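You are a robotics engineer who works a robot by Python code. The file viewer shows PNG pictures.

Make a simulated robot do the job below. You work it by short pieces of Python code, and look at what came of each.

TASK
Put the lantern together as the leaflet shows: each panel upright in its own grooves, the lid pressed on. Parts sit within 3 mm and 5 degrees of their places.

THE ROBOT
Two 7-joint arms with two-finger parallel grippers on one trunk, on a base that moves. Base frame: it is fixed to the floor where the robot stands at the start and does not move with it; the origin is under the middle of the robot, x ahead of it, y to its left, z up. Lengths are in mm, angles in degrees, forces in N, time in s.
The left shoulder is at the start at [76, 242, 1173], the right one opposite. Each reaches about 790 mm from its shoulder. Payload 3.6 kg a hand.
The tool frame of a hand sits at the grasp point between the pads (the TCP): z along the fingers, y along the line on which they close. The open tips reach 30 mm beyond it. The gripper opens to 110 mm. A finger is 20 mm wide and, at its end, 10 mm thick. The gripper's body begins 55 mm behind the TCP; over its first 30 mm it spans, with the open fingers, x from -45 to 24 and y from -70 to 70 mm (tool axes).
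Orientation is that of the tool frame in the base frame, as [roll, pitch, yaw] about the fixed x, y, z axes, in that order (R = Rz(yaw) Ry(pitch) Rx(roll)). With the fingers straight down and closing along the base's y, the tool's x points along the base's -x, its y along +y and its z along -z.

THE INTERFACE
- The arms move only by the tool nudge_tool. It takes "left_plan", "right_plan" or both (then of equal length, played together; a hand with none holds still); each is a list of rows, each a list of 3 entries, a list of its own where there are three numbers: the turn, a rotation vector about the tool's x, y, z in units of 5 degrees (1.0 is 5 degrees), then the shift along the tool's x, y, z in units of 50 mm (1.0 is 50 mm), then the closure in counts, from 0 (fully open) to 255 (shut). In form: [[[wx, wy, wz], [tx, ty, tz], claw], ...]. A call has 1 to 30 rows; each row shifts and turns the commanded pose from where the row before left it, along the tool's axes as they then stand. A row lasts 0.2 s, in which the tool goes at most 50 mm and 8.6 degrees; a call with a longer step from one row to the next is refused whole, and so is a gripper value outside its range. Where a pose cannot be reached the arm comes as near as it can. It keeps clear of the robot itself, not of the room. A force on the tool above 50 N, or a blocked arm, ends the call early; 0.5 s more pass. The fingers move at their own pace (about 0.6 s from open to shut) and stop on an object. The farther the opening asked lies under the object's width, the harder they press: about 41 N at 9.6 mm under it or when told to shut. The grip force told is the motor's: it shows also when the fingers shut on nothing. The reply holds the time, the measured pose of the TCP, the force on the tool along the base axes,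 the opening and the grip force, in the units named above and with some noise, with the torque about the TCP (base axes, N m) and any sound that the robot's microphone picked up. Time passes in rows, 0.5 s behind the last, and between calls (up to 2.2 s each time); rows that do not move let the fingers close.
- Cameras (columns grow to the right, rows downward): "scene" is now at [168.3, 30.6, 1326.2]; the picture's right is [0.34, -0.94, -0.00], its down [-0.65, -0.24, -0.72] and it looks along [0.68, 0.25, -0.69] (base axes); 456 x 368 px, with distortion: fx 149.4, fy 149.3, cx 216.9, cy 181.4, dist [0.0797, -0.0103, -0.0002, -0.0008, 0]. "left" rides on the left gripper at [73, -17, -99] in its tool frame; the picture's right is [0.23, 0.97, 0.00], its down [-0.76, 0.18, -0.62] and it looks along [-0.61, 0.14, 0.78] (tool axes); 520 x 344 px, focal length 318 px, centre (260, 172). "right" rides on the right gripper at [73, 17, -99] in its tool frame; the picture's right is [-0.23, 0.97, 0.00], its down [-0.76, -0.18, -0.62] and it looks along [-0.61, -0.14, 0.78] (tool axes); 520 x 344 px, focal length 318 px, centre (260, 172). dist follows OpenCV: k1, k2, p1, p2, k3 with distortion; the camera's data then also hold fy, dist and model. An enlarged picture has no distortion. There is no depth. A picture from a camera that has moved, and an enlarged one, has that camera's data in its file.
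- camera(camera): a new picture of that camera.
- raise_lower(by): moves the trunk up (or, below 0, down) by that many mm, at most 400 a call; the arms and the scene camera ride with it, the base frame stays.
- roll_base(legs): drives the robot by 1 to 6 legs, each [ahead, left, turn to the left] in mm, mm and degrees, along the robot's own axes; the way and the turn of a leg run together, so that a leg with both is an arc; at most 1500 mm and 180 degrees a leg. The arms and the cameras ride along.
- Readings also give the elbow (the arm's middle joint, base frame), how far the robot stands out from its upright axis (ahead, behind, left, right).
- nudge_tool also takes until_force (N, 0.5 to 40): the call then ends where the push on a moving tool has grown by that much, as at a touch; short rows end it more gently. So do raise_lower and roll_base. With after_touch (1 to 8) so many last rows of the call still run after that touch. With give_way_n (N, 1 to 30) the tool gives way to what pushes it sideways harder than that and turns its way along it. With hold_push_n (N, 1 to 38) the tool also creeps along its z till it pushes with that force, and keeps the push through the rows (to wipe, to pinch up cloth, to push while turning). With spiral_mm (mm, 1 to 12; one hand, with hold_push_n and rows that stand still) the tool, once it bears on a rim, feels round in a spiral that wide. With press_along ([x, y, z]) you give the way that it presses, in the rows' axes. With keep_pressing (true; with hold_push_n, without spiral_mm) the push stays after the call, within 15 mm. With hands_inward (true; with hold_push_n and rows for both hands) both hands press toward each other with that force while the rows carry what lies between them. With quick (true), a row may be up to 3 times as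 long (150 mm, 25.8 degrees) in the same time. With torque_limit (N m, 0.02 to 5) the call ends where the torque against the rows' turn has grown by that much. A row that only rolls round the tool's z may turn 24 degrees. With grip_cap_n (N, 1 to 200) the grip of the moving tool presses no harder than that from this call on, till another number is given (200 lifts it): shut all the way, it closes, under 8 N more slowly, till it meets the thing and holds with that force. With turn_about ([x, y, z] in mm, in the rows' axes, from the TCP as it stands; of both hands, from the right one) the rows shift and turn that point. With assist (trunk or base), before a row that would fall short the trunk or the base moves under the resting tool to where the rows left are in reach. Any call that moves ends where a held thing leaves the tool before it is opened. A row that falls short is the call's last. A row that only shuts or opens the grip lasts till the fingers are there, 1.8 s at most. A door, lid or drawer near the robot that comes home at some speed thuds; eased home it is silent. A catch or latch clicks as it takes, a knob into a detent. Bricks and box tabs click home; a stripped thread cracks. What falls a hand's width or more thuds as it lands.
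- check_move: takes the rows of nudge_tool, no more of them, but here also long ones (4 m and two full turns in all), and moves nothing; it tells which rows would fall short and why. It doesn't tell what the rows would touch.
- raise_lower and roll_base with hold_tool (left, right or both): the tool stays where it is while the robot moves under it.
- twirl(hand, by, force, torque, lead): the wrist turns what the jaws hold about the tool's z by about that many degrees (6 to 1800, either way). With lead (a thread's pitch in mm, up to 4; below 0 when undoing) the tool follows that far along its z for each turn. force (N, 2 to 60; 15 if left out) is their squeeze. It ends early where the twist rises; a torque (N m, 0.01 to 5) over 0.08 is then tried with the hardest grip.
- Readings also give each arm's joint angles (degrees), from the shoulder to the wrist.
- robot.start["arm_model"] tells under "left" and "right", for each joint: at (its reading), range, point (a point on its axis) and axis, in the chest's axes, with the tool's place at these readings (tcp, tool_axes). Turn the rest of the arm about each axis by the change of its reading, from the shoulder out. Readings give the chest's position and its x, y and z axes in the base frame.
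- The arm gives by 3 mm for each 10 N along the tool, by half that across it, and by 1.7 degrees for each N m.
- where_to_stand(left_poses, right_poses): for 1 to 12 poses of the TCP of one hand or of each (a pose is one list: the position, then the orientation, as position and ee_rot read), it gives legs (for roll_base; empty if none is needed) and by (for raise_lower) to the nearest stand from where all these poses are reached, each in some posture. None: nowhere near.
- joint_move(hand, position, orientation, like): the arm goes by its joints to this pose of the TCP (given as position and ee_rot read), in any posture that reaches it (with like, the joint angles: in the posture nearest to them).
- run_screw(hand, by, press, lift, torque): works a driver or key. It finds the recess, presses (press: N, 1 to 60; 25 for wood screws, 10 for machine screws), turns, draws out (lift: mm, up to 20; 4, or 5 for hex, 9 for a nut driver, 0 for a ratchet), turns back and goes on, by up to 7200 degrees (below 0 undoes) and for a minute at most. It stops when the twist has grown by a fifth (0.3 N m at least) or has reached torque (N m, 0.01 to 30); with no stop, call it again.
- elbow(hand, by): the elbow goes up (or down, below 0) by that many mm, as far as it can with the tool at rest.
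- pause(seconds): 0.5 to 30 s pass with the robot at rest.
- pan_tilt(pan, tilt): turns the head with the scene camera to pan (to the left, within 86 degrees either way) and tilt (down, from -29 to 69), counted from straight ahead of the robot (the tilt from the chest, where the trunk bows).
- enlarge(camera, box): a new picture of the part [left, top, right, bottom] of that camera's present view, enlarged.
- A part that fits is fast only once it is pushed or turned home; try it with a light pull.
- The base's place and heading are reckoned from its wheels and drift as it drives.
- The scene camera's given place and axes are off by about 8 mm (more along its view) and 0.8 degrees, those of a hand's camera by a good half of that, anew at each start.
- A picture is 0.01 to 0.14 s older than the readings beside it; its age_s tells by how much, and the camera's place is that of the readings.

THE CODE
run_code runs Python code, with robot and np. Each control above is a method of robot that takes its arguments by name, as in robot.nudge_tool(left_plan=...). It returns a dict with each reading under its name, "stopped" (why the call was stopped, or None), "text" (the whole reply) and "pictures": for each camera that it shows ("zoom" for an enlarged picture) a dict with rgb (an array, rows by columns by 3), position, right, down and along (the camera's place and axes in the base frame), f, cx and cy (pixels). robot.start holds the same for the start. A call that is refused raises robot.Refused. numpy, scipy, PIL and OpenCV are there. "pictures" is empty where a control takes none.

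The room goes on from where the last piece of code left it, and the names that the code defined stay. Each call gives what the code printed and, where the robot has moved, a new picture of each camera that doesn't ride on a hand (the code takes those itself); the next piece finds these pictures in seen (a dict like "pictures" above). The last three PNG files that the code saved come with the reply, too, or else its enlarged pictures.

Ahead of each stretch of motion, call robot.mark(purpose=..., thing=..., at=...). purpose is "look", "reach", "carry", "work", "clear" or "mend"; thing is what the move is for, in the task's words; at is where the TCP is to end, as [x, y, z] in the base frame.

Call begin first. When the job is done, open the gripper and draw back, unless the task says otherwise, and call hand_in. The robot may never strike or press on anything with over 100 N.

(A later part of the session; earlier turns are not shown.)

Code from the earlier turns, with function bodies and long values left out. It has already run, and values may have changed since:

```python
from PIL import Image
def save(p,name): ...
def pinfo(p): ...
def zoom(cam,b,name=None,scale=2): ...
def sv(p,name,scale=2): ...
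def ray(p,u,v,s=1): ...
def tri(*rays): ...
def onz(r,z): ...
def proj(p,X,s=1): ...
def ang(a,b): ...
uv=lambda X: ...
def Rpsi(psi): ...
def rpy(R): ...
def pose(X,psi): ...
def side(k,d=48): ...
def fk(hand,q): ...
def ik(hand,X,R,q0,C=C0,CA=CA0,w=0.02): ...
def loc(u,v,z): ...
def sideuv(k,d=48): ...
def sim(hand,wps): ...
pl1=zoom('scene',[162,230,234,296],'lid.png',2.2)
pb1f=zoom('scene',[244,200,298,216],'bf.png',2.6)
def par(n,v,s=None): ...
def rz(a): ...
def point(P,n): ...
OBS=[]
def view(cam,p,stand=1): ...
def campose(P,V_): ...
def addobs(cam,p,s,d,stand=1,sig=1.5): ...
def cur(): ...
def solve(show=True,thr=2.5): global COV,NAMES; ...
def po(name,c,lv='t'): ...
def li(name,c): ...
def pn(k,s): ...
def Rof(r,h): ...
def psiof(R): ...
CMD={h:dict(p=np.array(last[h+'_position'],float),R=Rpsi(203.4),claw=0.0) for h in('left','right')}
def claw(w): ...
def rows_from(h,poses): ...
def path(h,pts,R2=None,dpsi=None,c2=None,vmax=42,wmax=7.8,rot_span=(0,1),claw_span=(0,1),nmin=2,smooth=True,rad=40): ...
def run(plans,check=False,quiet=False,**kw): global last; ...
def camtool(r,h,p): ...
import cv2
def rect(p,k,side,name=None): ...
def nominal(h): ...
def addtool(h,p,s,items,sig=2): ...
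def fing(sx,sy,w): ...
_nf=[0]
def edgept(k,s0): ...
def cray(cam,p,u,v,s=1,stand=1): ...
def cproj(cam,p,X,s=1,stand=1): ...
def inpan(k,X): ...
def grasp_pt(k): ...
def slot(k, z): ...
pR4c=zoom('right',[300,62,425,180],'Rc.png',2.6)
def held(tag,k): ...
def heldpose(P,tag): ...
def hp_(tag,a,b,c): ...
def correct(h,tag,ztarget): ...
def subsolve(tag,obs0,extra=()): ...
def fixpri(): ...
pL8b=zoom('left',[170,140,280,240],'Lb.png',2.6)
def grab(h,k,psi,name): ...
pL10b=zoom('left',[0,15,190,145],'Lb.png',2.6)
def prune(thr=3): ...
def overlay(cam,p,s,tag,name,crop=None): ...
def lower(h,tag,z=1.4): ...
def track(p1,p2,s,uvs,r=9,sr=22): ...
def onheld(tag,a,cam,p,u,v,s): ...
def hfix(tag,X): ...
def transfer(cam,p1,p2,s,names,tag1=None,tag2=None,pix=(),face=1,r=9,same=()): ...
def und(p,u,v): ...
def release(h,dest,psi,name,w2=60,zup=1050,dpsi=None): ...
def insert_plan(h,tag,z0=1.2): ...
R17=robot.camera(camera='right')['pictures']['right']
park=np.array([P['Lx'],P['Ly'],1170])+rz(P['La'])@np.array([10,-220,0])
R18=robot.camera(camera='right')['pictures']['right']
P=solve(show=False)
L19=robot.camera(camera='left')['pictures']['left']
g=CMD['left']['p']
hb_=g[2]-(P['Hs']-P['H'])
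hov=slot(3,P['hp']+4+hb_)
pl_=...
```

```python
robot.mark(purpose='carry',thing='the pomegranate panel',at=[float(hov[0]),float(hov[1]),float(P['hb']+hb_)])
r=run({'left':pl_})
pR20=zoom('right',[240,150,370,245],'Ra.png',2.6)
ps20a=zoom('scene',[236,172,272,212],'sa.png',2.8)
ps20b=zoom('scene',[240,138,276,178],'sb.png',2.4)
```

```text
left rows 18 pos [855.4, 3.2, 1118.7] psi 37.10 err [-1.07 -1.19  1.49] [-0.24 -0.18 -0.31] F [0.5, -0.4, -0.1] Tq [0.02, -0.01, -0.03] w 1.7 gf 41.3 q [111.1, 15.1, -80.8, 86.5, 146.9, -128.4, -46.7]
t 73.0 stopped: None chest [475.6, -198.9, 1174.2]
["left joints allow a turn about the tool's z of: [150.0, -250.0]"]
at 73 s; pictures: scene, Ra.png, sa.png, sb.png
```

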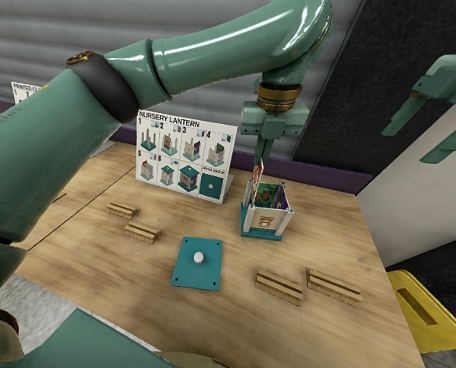

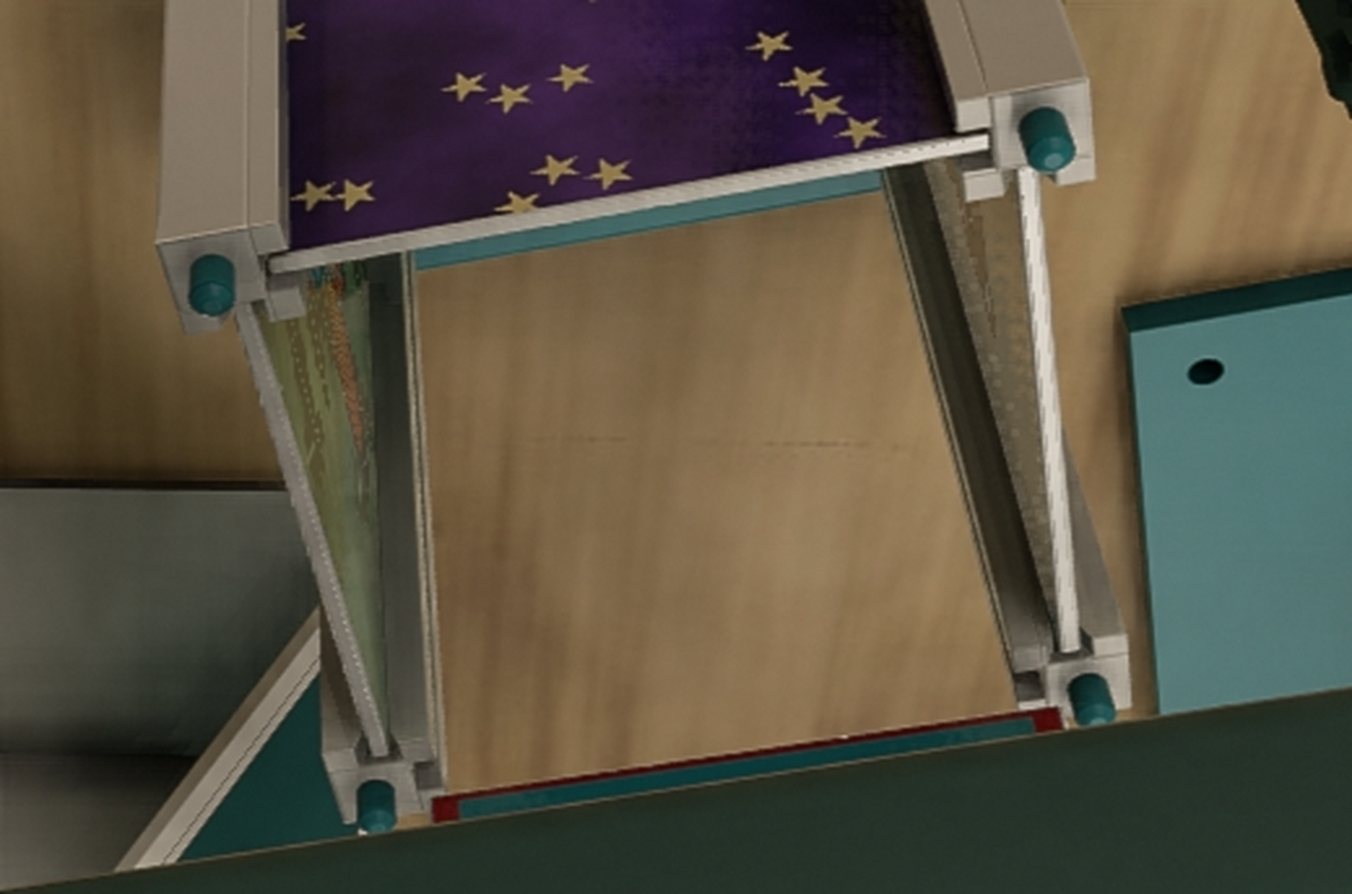

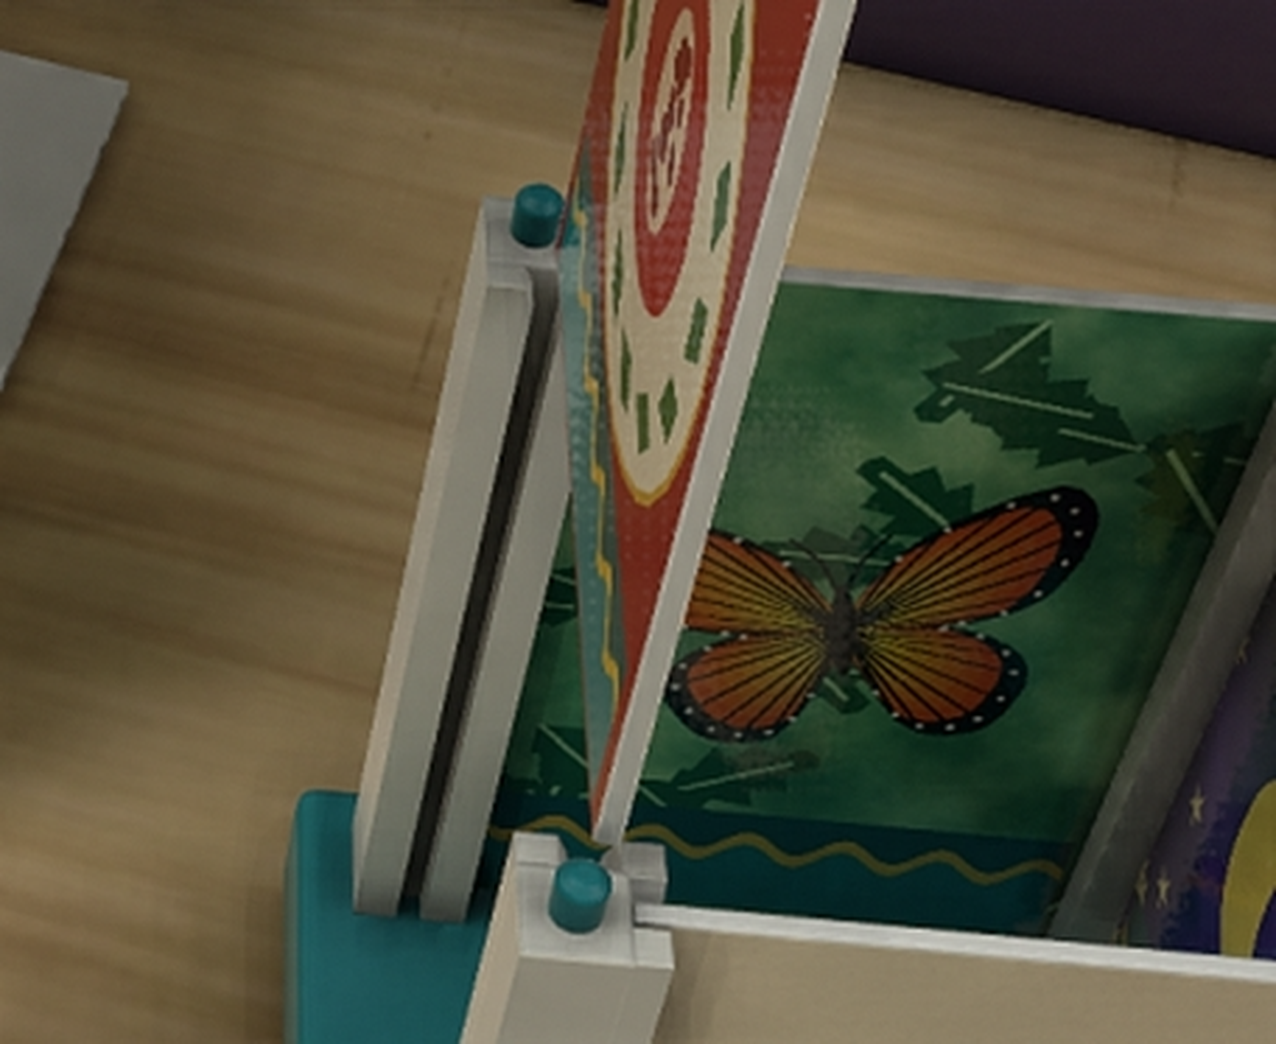

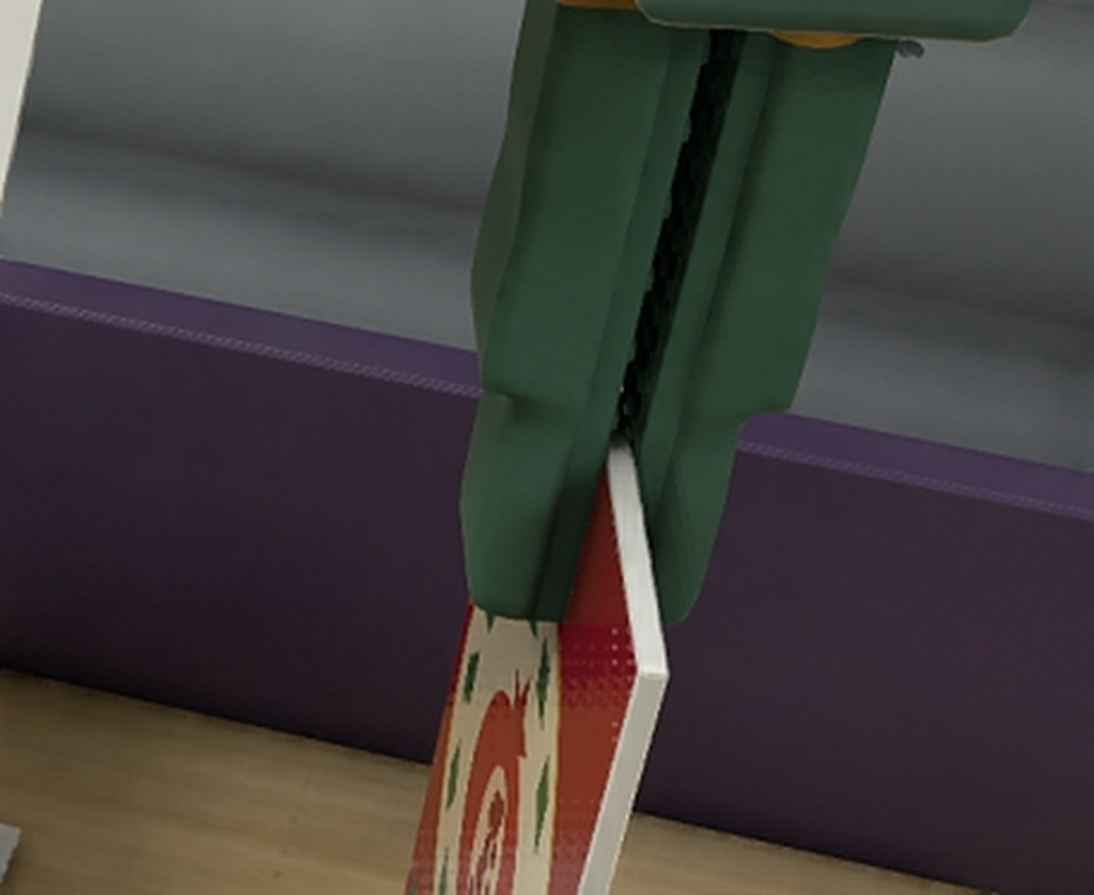

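```python
pL20a=zoom('left',[215,0,320,135],'La.png',2.6)
pL20b=zoom('left',[300,0,460,150],'Lb.png',2.6)
pL20c=zoom('left',[70,20,240,140],'Lc.png',2.6)
```

```text
at 73 s; pictures: La.png, Lb.png, Lc.png
```

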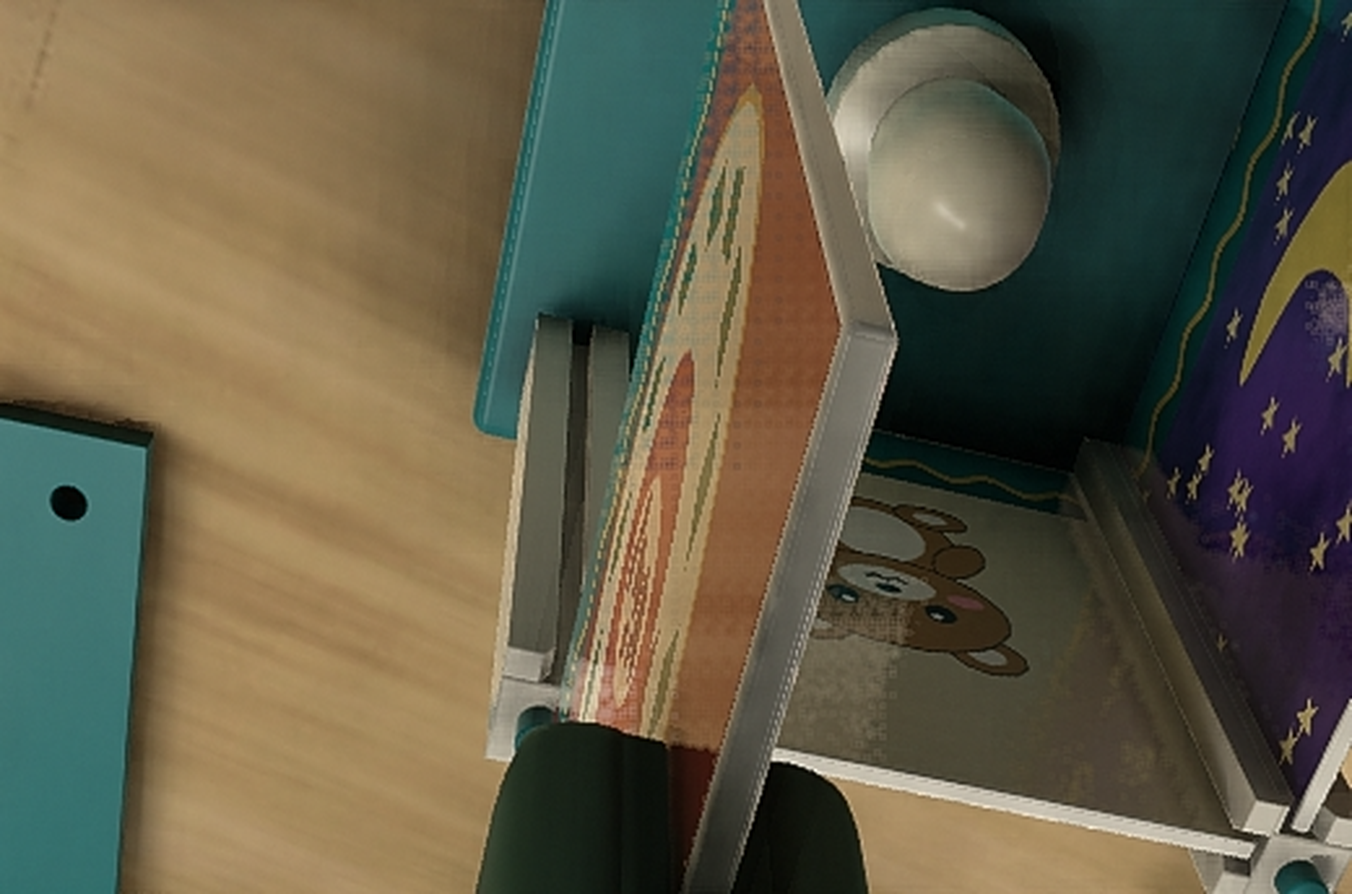

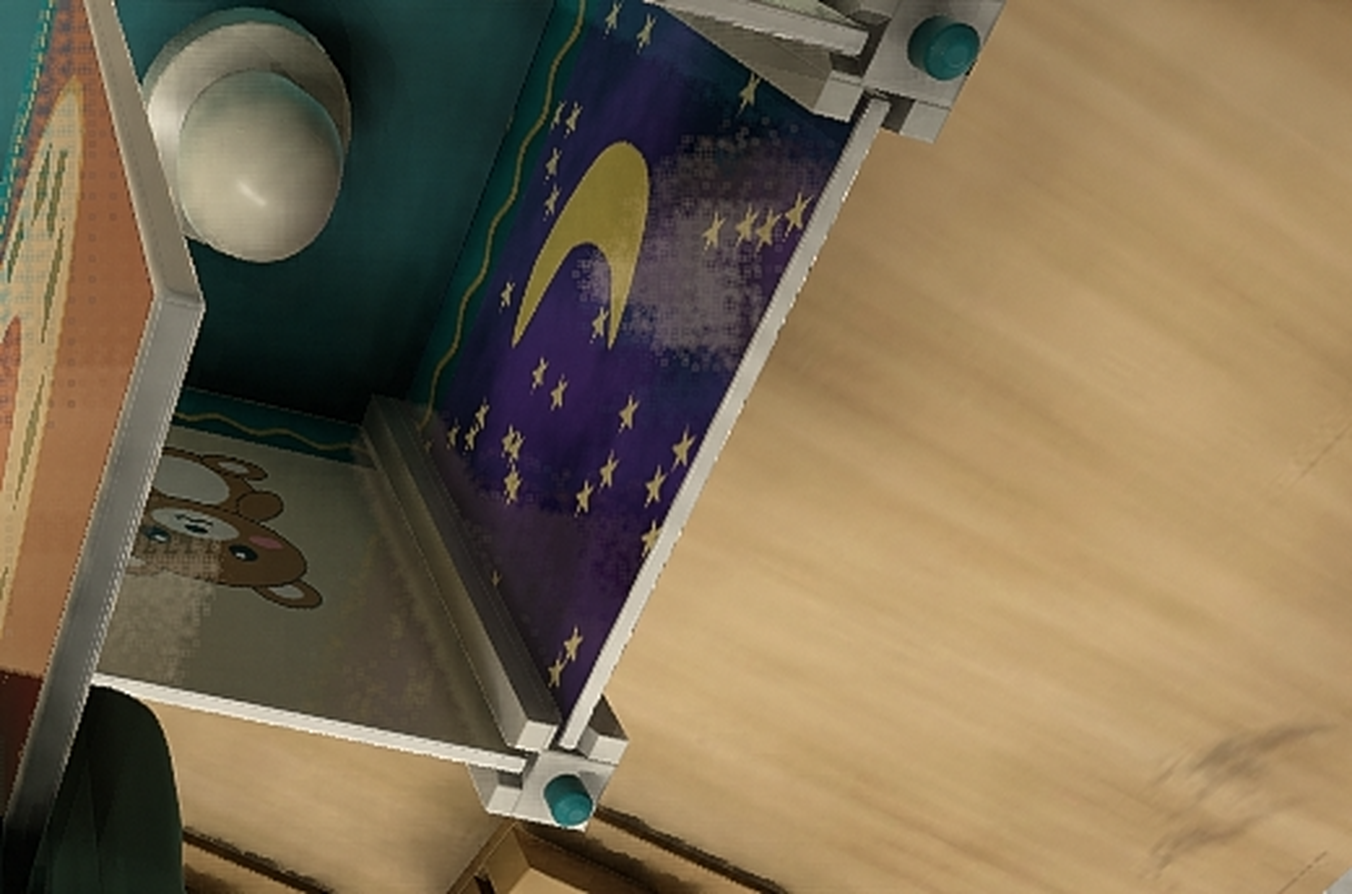

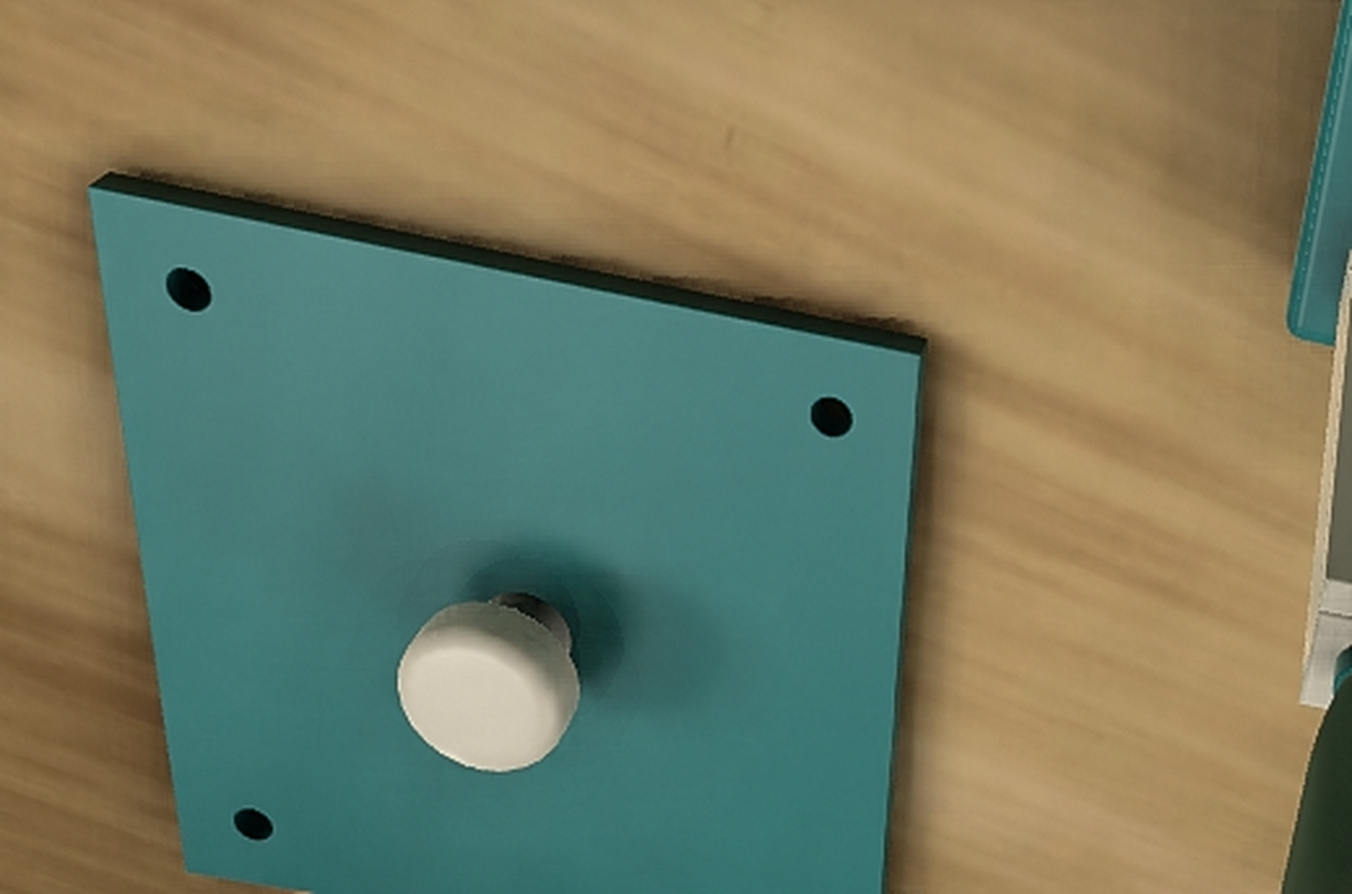

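```python
n0=len(OBS); NF0=_nf[0]; held('G',3)
addobs('right',pR20,2.6,[(hp_('G',1,'L','bot'),(432,797)),(hp_('G',1,'R','bot'),(1059,707)),(hp_('G',1,'bL','bb'),(458,799)),(hp_('G',1,'bR','bb'),(1032,716)),
 (po('BR','oo'),(156,243)),(po('BR','io'),(281,222)),(po('BR','oi'),(185,333)),(po('FR','oo'),(1089,78)),(po('FR','io'),(958,100)),(po('FR','oi'),(1095,179)),(po('FR','ii'),(967,201)),(po('FL','oi'),(1127,652)),(po('BL','oi'),(329,770)),(li('BR','h'),(1205,371)),(li('BR','c'),(1129,333))])
addobs('scene',ps20a,2.8,[(hp_('G',-1,'R','bot'),(593,842)),(hp_('G',1,'R','bot'),(621,845)),(hp_('G',1,'R',90),(857,1)),(hp_('G',-1,'R',90),(823,1)),(hp_('G',-1,30,'bot'),(563,340)),
 (po('BL','oo'),(482,198)),(po('BL','io'),(487,287)),(po('FL','io'),(513,832)),(po('FL','oo'),(520,955)),(po('FL','og'),(636,965)),(po('FL','oi'),(673,968)),(po('FL','ii'),(664,845)),(po('BL','io','b'),(354,911)),(po('BL','ii','b'),(466,921))])
addobs('scene',ps20b,2.4,[(hp_('G',-1,'R','top'),(638,672)),(hp_('G',1,'R','top'),(668,673))])
addobs('left',pL20a,2.6,[(hp_('G',-1,'L','top'),(841,325)),(hp_('G',1,'L','top'),(896,337)),(hp_('G',-1,'L',80),(764,1)),(hp_('G',1,'L',80),(799,1)),(hp_('G',-1,10,'top'),(683,890)),
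 (po('FL','io'),(505,648)),(po('FL','oo'),(486,756)),(po('FL','io','b'),(539,313)),(po('FL','ii','b'),(630,332))])
addobs('left',pL20b,2.6,{po('FR','ii'):(527,718),po('FR','io'):(627,742),po('FR','oo'):(584,829),po('FR','oi'):(487,810),po('BR','ii'):(813,113),po('BR','io'):(936,141),po('FR','ii','b'):(372,394)})
addobs('left',pL20c,2.6,{li('BL','h'):(189,289),li('BR','h'):(831,416),li('FL','h'):(253,824),li('BL','c'):(89,188),li('BR','c'):(919,355),li('FL','c'):(184,871)})
fixpri(); P=subsolve('G',n0)
overlay('scene',ps20a,2.8,'G','o1.png'); overlay('right',pR20,2.6,'G','o2.png')
```

```text
rms 1.54
  big v21 right ('post', -1, 1, 'oi', 't') [  0.06 -10.52]
  big v21 right ('post', 1, 1, 'oi', 't') [-3.3 -8.8]
G_n=0.86±0.12; G_e=-1.86±0.13; G_z=6.18±0.16; G_yaw=-0.13±0.11; G_roll=0.09±0.08; G_tilt=-0.35±0.07; v21_t0=0.22±0.35; v21_r0=-0.02±0.05; v21_t1=0.64±0.36; v21_r1=0.08±0.05; v21_t2=0.34±0.43; v21_r2=0.00±0.06; v22_t0=0.22±0.41; v22_r0=-0.02±0.05; v22_t1=0.06±0.39; v22_r1=-0.02±0.05; v22_t2=-0.22±0.51; v22_r2=-0.00±0.07; v23_t0=-0.48±0.26; v23_r0=-0.06±0.05; v23_t1=-0.07±0.27; v23_r1=-0.09±0.04; v23_t2=-0.50±0.23; v23_r2=0.05±0.03
at 73 s; pictures: o1.png, o2.png
```

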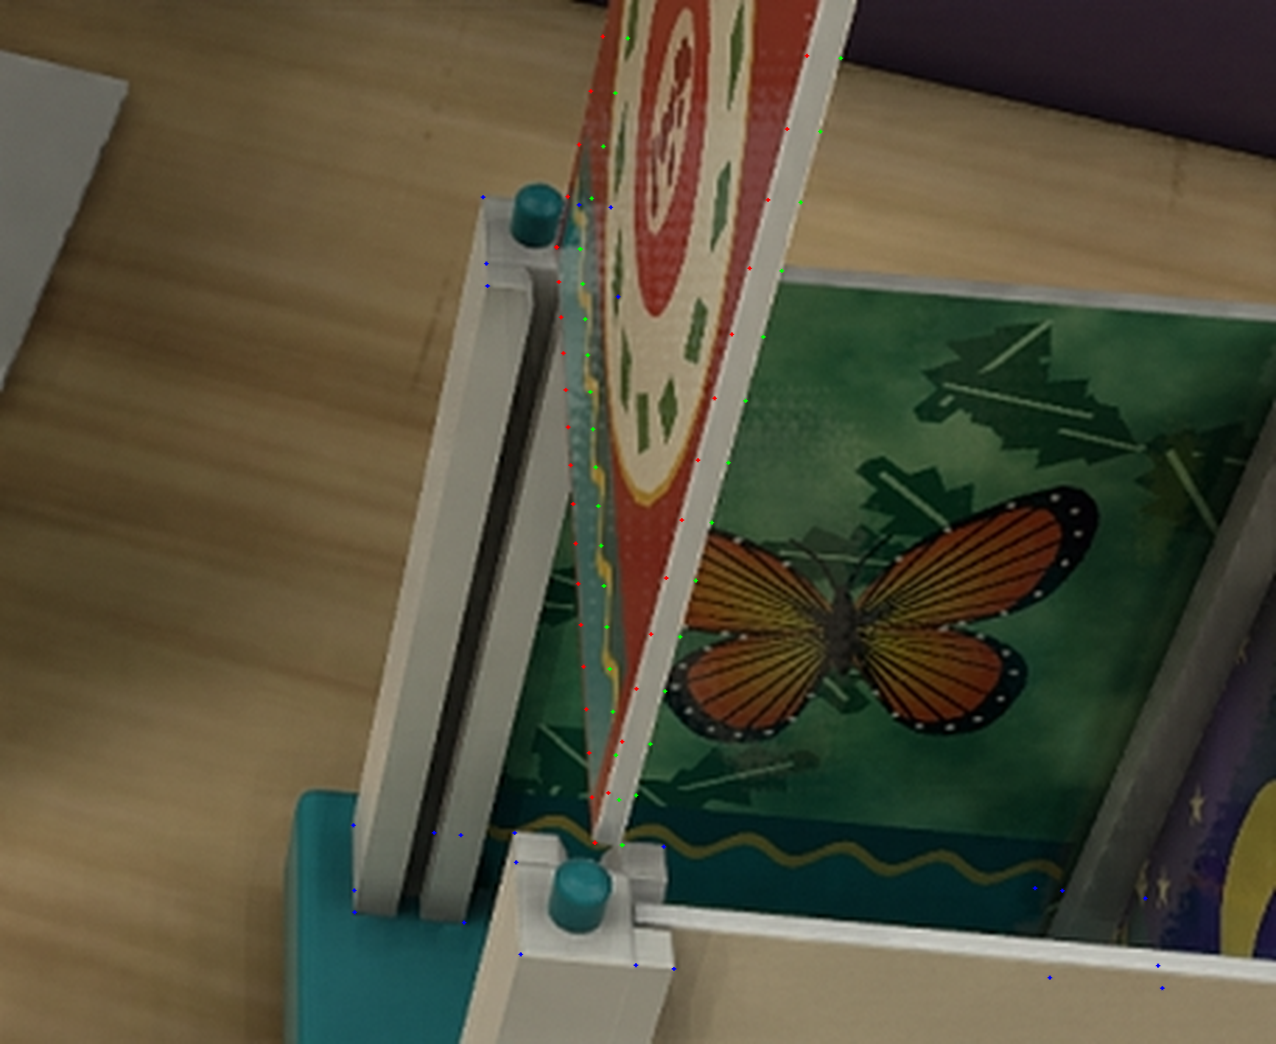

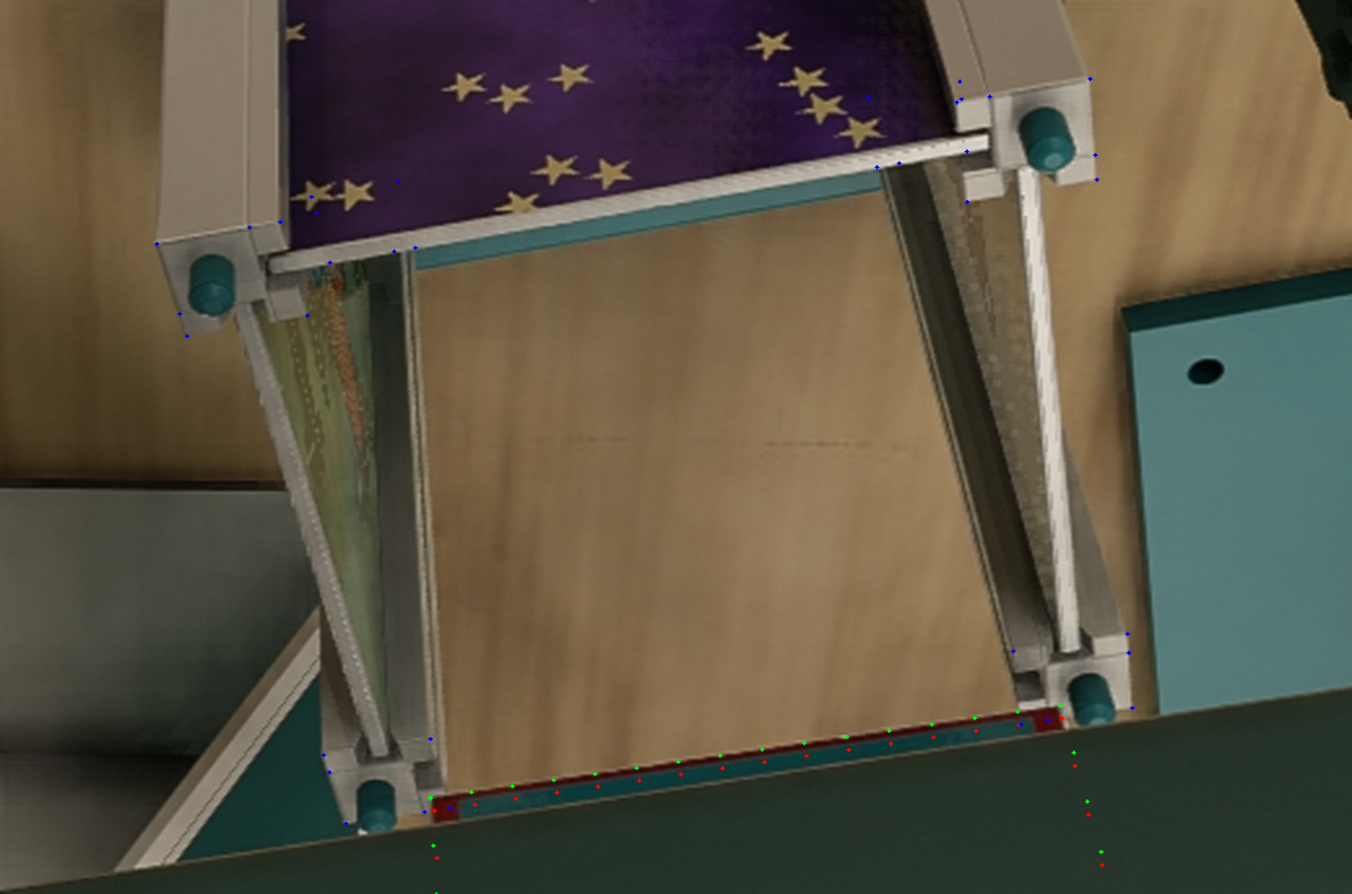

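```python
prune(4); P=subsolve('G',n0)
r=lower('left','G',2.0)
pR21=zoom('right',[240,150,370,245],'Ra.png',2.6)
ps21a=zoom('scene',[236,172,272,212],'sa.png',2.8)
ps21b=zoom('scene',[240,138,276,178],None)
pL21a=zoom('left',[215,0,320,135],None)
pL21b=zoom('left',[300,0,460,150],None)
pL21c=zoom('left',[70,20,240,140],None)
n0=len(OBS); NF0=_nf[0]; held('I',3)
transfer('scene',ps20a,ps21a,2.8,[po('BL','oo'),po('BL','io'),po('FL','io'),po('FL','oo'),po('FL','oi'),po('BL','io','b')],'G','I',[(646,497),(655,312),(668,408),(722,205),(697,333),(683,50)],face=-1,r=7)
transfer('scene',ps20b,ps21b,2.4,[],'G','I',[(542,800),(470,675),(520,700)],face=-1,r=8)
transfer('left',pL20a,pL21a,2.6,[po('FL','io'),po('FL','io','b')],'G','I',same=[(0,45,129),(0,0,129),(0,-45,0),(0,20,0)],r=7)
transfer('left',pL20b,pL21b,2.6,[po('FR',c) for c in('io','ii','oo','oi')]+[po('BR','ii'),po('BR','io')])
transfer('left',pL20c,pL21c,2.6,[li('BL','h'),li('BR','h'),li('FL','h'),li('BL','c'),li('BR','c')])
fixpri(); P=subsolve('I',n0)
overlay('right',pR21,2.6,'I','Ra.png')
```

```text
dropped 2
rms 0.69
G_n=0.82±0.12; G_e=-1.92±0.14; G_z=6.32±0.16; G_yaw=-0.12±0.11; G_roll=0.09±0.08; G_tilt=-0.35±0.07; v21_t0=0.23±0.34; v21_r0=-0.06±0.05; v21_t1=0.50±0.36; v21_r1=0.08±0.05; v21_t2=0.15±0.43; v21_r2=-0.04±0.06; v22_t0=0.19±0.41; v22_r0=-0.03±0.05; v22_t1=-0.03±0.39; v22_r1=-0.02±0.05; v22_t2=-0.31±0.51; v22_r2=-0.00±0.07; v23_t0=-0.54±0.26; v23_r0=-0.04±0.05; v23_t1=0.05±0.27; v23_r1=-0.08±0.04; v23_t2=-0.49±0.23; v23_r2=0.04±0.03
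step [ 1.69  1.29 -4.32]
left rows 2 pos [857.6, 4.8, 1112.6] psi 37.20 err [-0.57 -0.89 -0.29] [ 0.02 -0.1  -0.34] F [-0.1, 0.7, -0.8] Tq [0.0, 0.05, 0.0] w 1.7 gf 41.0 q [110.5, 15.0, -81.1, 86.0, 146.4, -128.6, -47.1]
t 73.9 stopped: None chest [475.5, -199.3, 1174.2]
["left joints allow a turn about the tool's z of: [150.0, -260.0]"]
by readings n,e,z: [-0.56  0.81  0.22] rot [ 0.09  0.25 -0.02]
lost ('post', -1, -1, 'oo', 't') 0.7300767302513123
rms 1.63
  big v24 scene Ifix[ -1. -30.  79.] [-1.06  9.8 ]
  big v24 scene Ifix[ -1. -20.  90.] [ 0.86 -7.27]
  big v24 scene Ifix[-1. 34. 64.] [ 0.44 -2.61]
I_n=-0.66±0.10; I_e=0.74±0.09; I_z=1.30±0.15; I_yaw=-0.11±0.08; I_roll=0.09±0.06; I_tilt=0.14±0.05; v24_t0=0.02±0.39; v24_r0=-0.01±0.05; v24_t1=0.04±0.41; v24_r1=-0.01±0.05; v24_t2=-0.46±0.48; v24_r2=0.03±0.06; v25_t0=-1.02±0.19; v25_r0=-0.10±0.05; v25_t1=0.59±0.27; v25_r1=-0.02±0.03; v25_t2=-0.60±0.13; v25_r2=0.00±0.03
at 74 s; pictures: scene, sa.png, Ra.png
```

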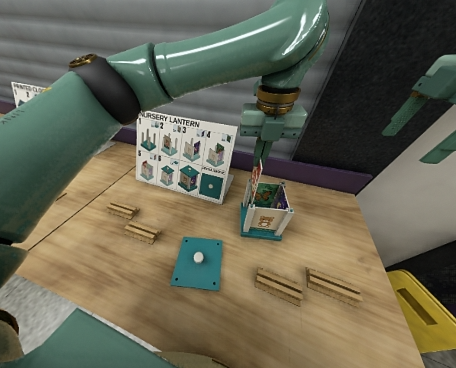

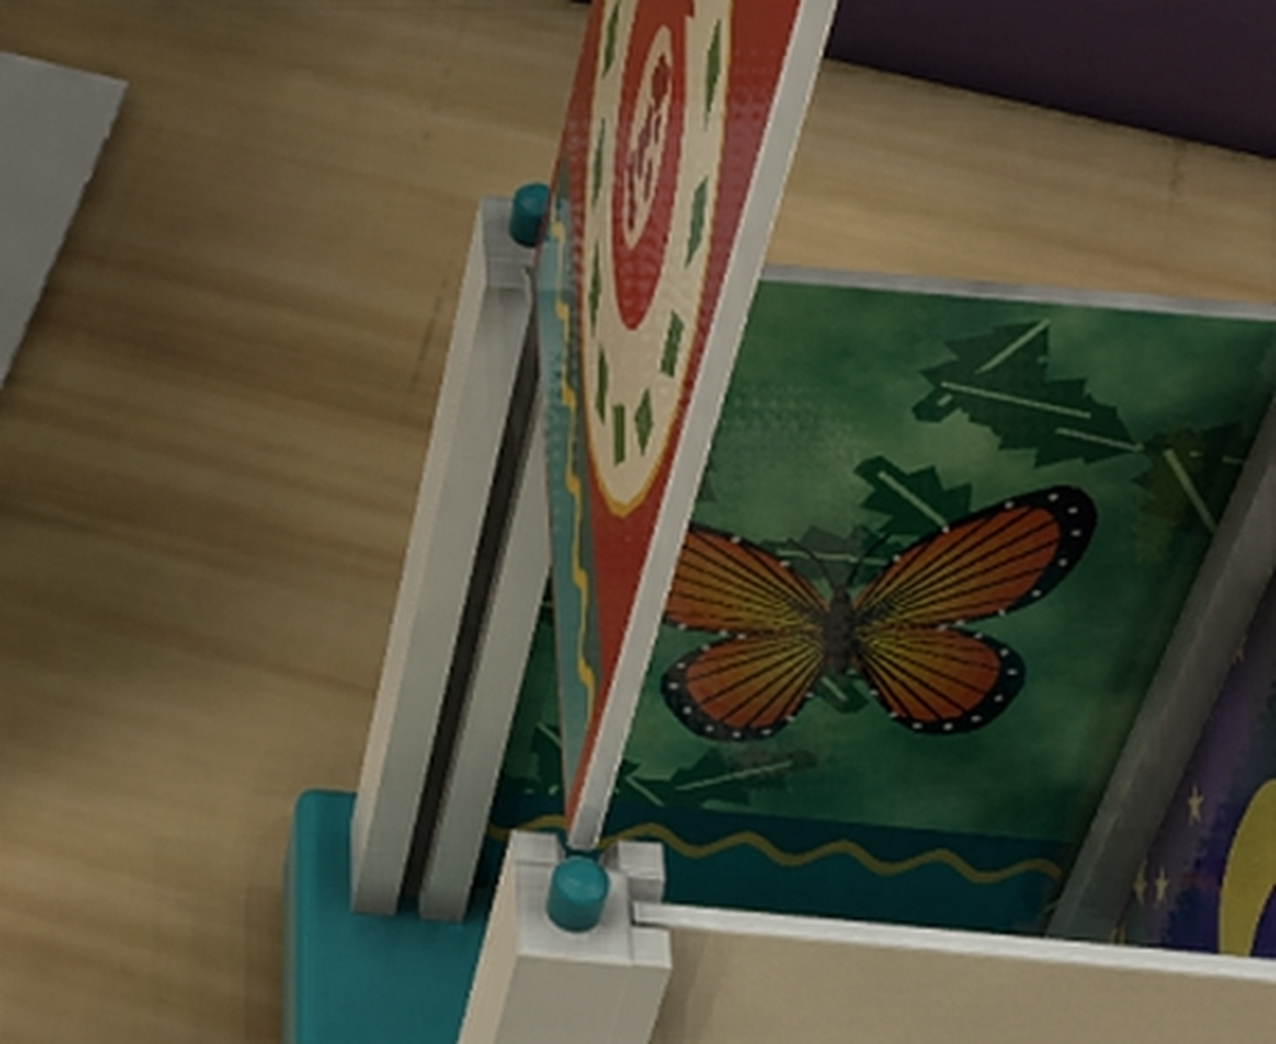

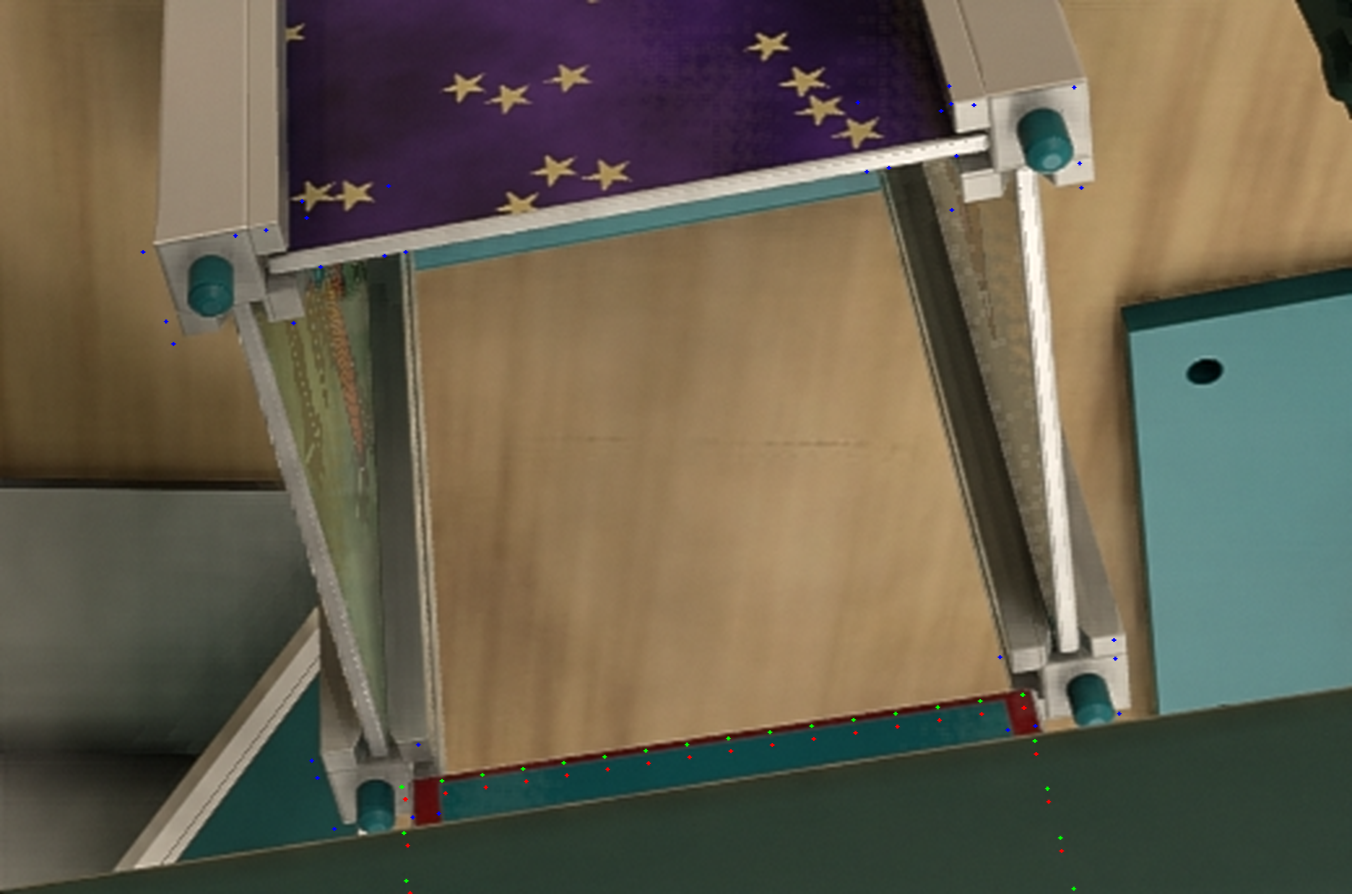

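```python
prune(4)
addobs('right',pR21,2.6,[(hp_('I',1,'L','bot'),(413,779)),(hp_('I',1,'R','bot'),(1034,688)),(hp_('I',1,'bL','bb'),(438,781)),(hp_('I',1,'bR','bb'),(1007,697)),
 (po('BR','oo'),(155,244)),(po('BR','io'),(279,223)),(po('FR','oo'),(1087,79)),(po('FR','io'),(956,101)),(po('FR','oi'),(1094,180)),(po('FR','ii'),(965,202)),(po('FL','og'),(1126,652)),(po('BL','og'),(328,771)),(li('BR','h'),(1204,371)),(li('BR','c'),(1128,333))])
fixpri(); P=subsolve('I',n0)
pl_=insert_plan('left','I',z0=1.0); print(pl_[0][0]-CMD['left']['p'],pl_[-1][0])
r=run({'left':pl_},until_force=6)
ps22=zoom('scene',[222,165,306,245],'sa.png',2.8)
pR22=zoom('right',[240,150,370,245],'Ra.png',2.6)
```

```text
dropped 2
rms 0.55
  big v24 scene Ifix[-1. 34. 64.] [ 0.54 -2.53]
  big v26 right I1bLbb [2.15 0.38]
I_n=-0.62±0.09; I_e=0.72±0.08; I_z=1.23±0.12; I_yaw=-0.13±0.08; I_roll=0.07±0.06; I_tilt=0.13±0.05; v24_t0=0.12±0.39; v24_r0=0.00±0.05; v24_t1=0.12±0.40; v24_r1=-0.01±0.05; v24_t2=-0.27±0.47; v24_r2=0.03±0.06; v25_t0=-0.97±0.18; v25_r0=-0.11±0.04; v25_t1=0.53±0.24; v25_r1=-0.03±0.03; v25_t2=-0.58±0.13; v25_r2=0.01±0.03; v26_t0=-1.49±0.37; v26_r0=-0.02±0.05; v26_t1=0.82±0.37; v26_r1=-0.02±0.05; v26_t2=0.15±0.41; v26_r2=-0.02±0.05
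[-0.24 -0.57 -0.23] [857.92   5.11 980.32]
left rows 18 pos [856.8, 4.1, 981.7] psi 37.20 err [-1.12 -1.01  1.38] [ 0.1  -0.   -0.47] F [-0.8, -0.3, 1.0] Tq [0.01, 0.0, 0.0] w 1.7 gf 41.2 q [91.4, 16.2, -80.2, 91.4, 124.3, -121.1, -50.6]
t 80.5 stopped: None chest [475.0, -198.8, 1175.8]
["left joints allow a turn about the tool's z of: [140.0, -270.0]"]
at 81 s; pictures: scene, sa.png, Ra.png
```

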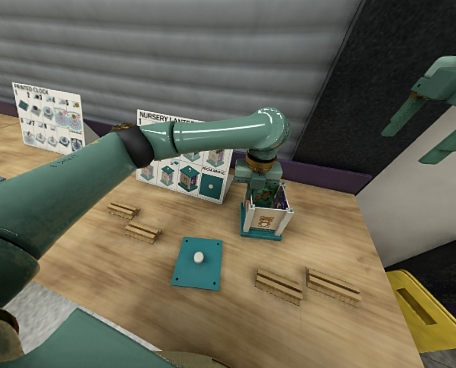

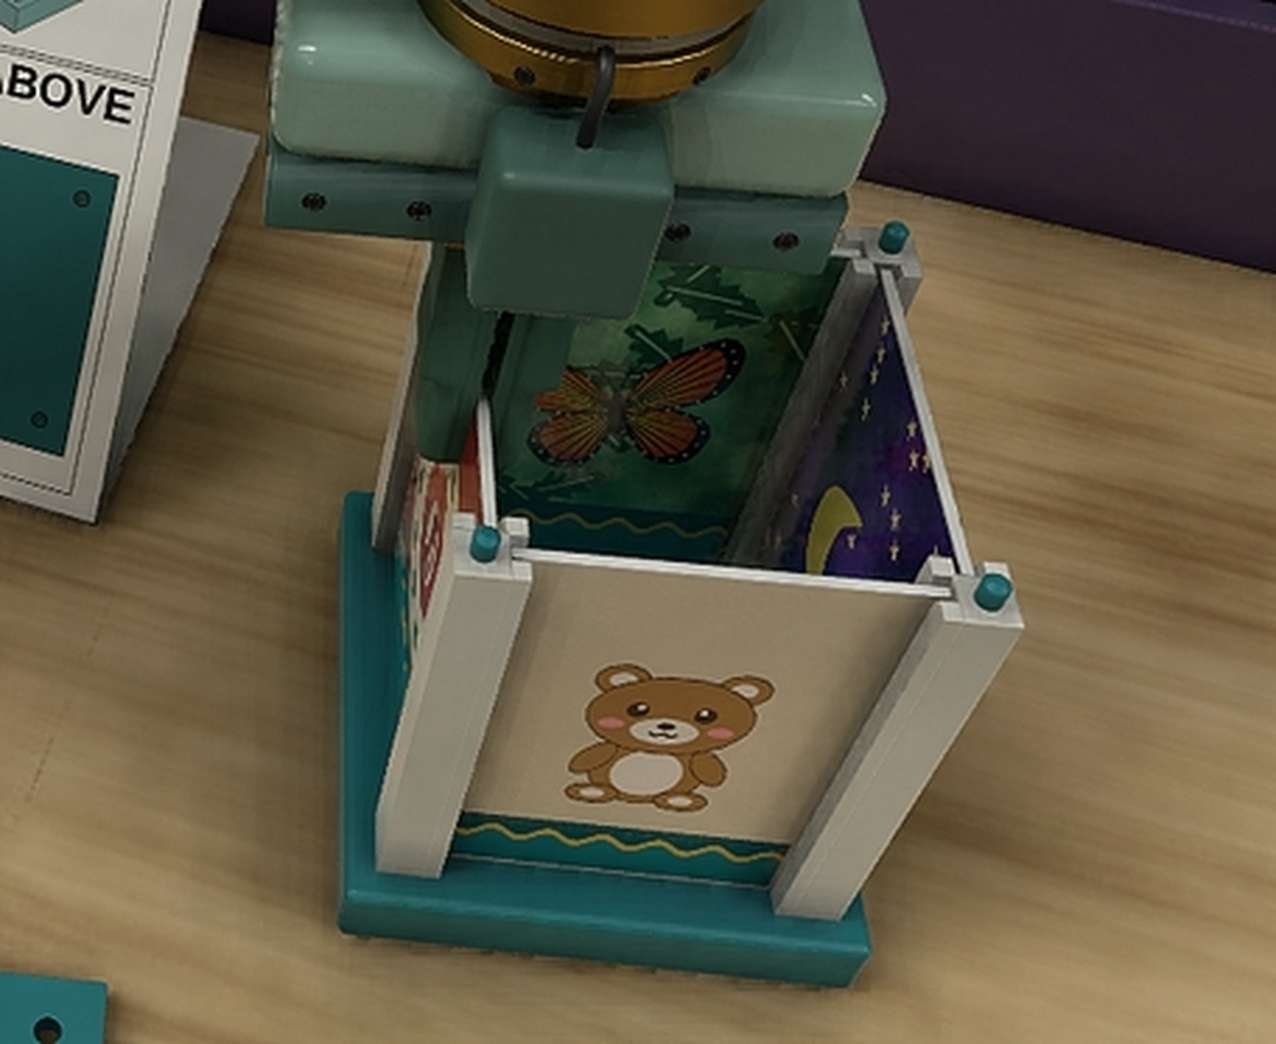

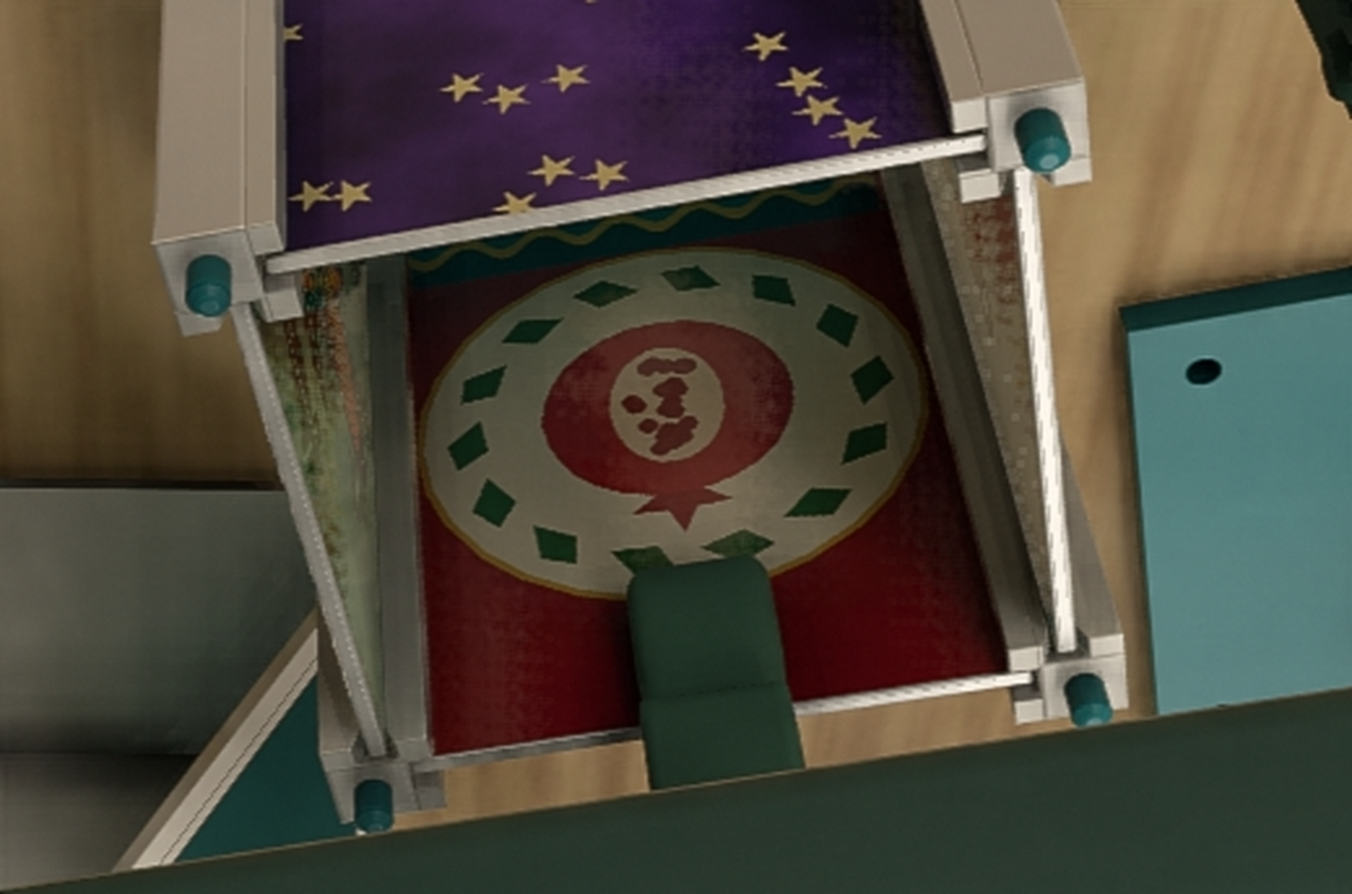

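```python
P=solve(show=False); print({k:round(float(P[k]),2) for k in('T','Lx','Ly','La','hp','hb','Dx','Dy','Da','dl','dp','dt','o','g')})
X,e=tri(cray('right',pR4c,706,597,2.6),cray('left',pL8b,520,660,2.6),cray('left',pL10b,328,578,2.6),cray('left',pL20c,483,707,2.6),cray('scene',pl1,511,338,2.2)); print('knob top',X,e)
def circ(cam,p,s,C,r,z,n=40): 
    a=np.linspace(0,2*np.pi,n,endpoint=False); return cproj(cam,p,np.stack([C[0]+r*np.cos(a),C[1]+r*np.sin(a),z+0*a],1),s)
def draw(cam,p,s,sets,name,stand=1):
    im=np.array(Image.fromarray(p['rgb']).resize((int(p['rgb'].shape[1]*s),int(p['rgb'].shape[0]*s)),Image.LANCZOS))
    for pts,col in sets:
        for u,v in np.atleast_2d(pts):
            if abs(u)<5000 and abs(v)<5000: cv2.circle(im,(int(round(u*16)),int(round(v*16))),22,col,-1,cv2.LINE_AA,4)
    Image.fromarray(im).save(name)
D=np.array([P['Dx'],P['Dy']]); zt=X[2]
draw('left',pL8b,2.6,[(circ('left',pL8b,2.6,D,13,zt-2),(255,0,0)),(circ('left',pL8b,2.6,D,13,zt-13),(0,0,255)),(circ('left',pL8b,2.6,D,7,P['dt']),(255,255,0)),(circ('left',pL8b,2.6,point(P,li('BL','h')),3.2,P['dt'],16),(255,0,0))],'o1.png')
pg=lambda nm:np.array([P['Lx'],P['Ly'],0])+rz(P['La'])@np.array([po(nm,'oo')[1]*52,po(nm,'oo')[2]*52,0])
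draw('scene',pb1f,2.6,[(circ('scene',pb1f,2.6,pg(nm),3,P['hp']+dz,16),c) for nm in('FL','FR') for dz,c in((0,(255,0,0)),(5,(255,255,0)))]+[(circ('scene',pb1f,2.6,pg(nm),1,P['hp']+7,8),(0,0,255)) for nm in('FL','FR')],'o2.png')
pk=zoom('scene',[184,244,214,272],'o3.png',2)
```

```text
{'T': 820.41, 'Lx': 886.91, 'Ly': -35.55, 'La': 37.39, 'hp': 974.94, 'hb': 844.62, 'Dx': 649.52, 'Dy': 21.36, 'Da': 38.06, 'dl': 65.75, 'dp': 51.99, 'dt': 827.89, 'o': 57.98, 'g': 45.99}
knob top [650.01  21.55 855.23] [1.1, 0.6, 0.4, 1.0, 0.5]
at 81 s; pictures: o1.png, o2.png, o3.png
```

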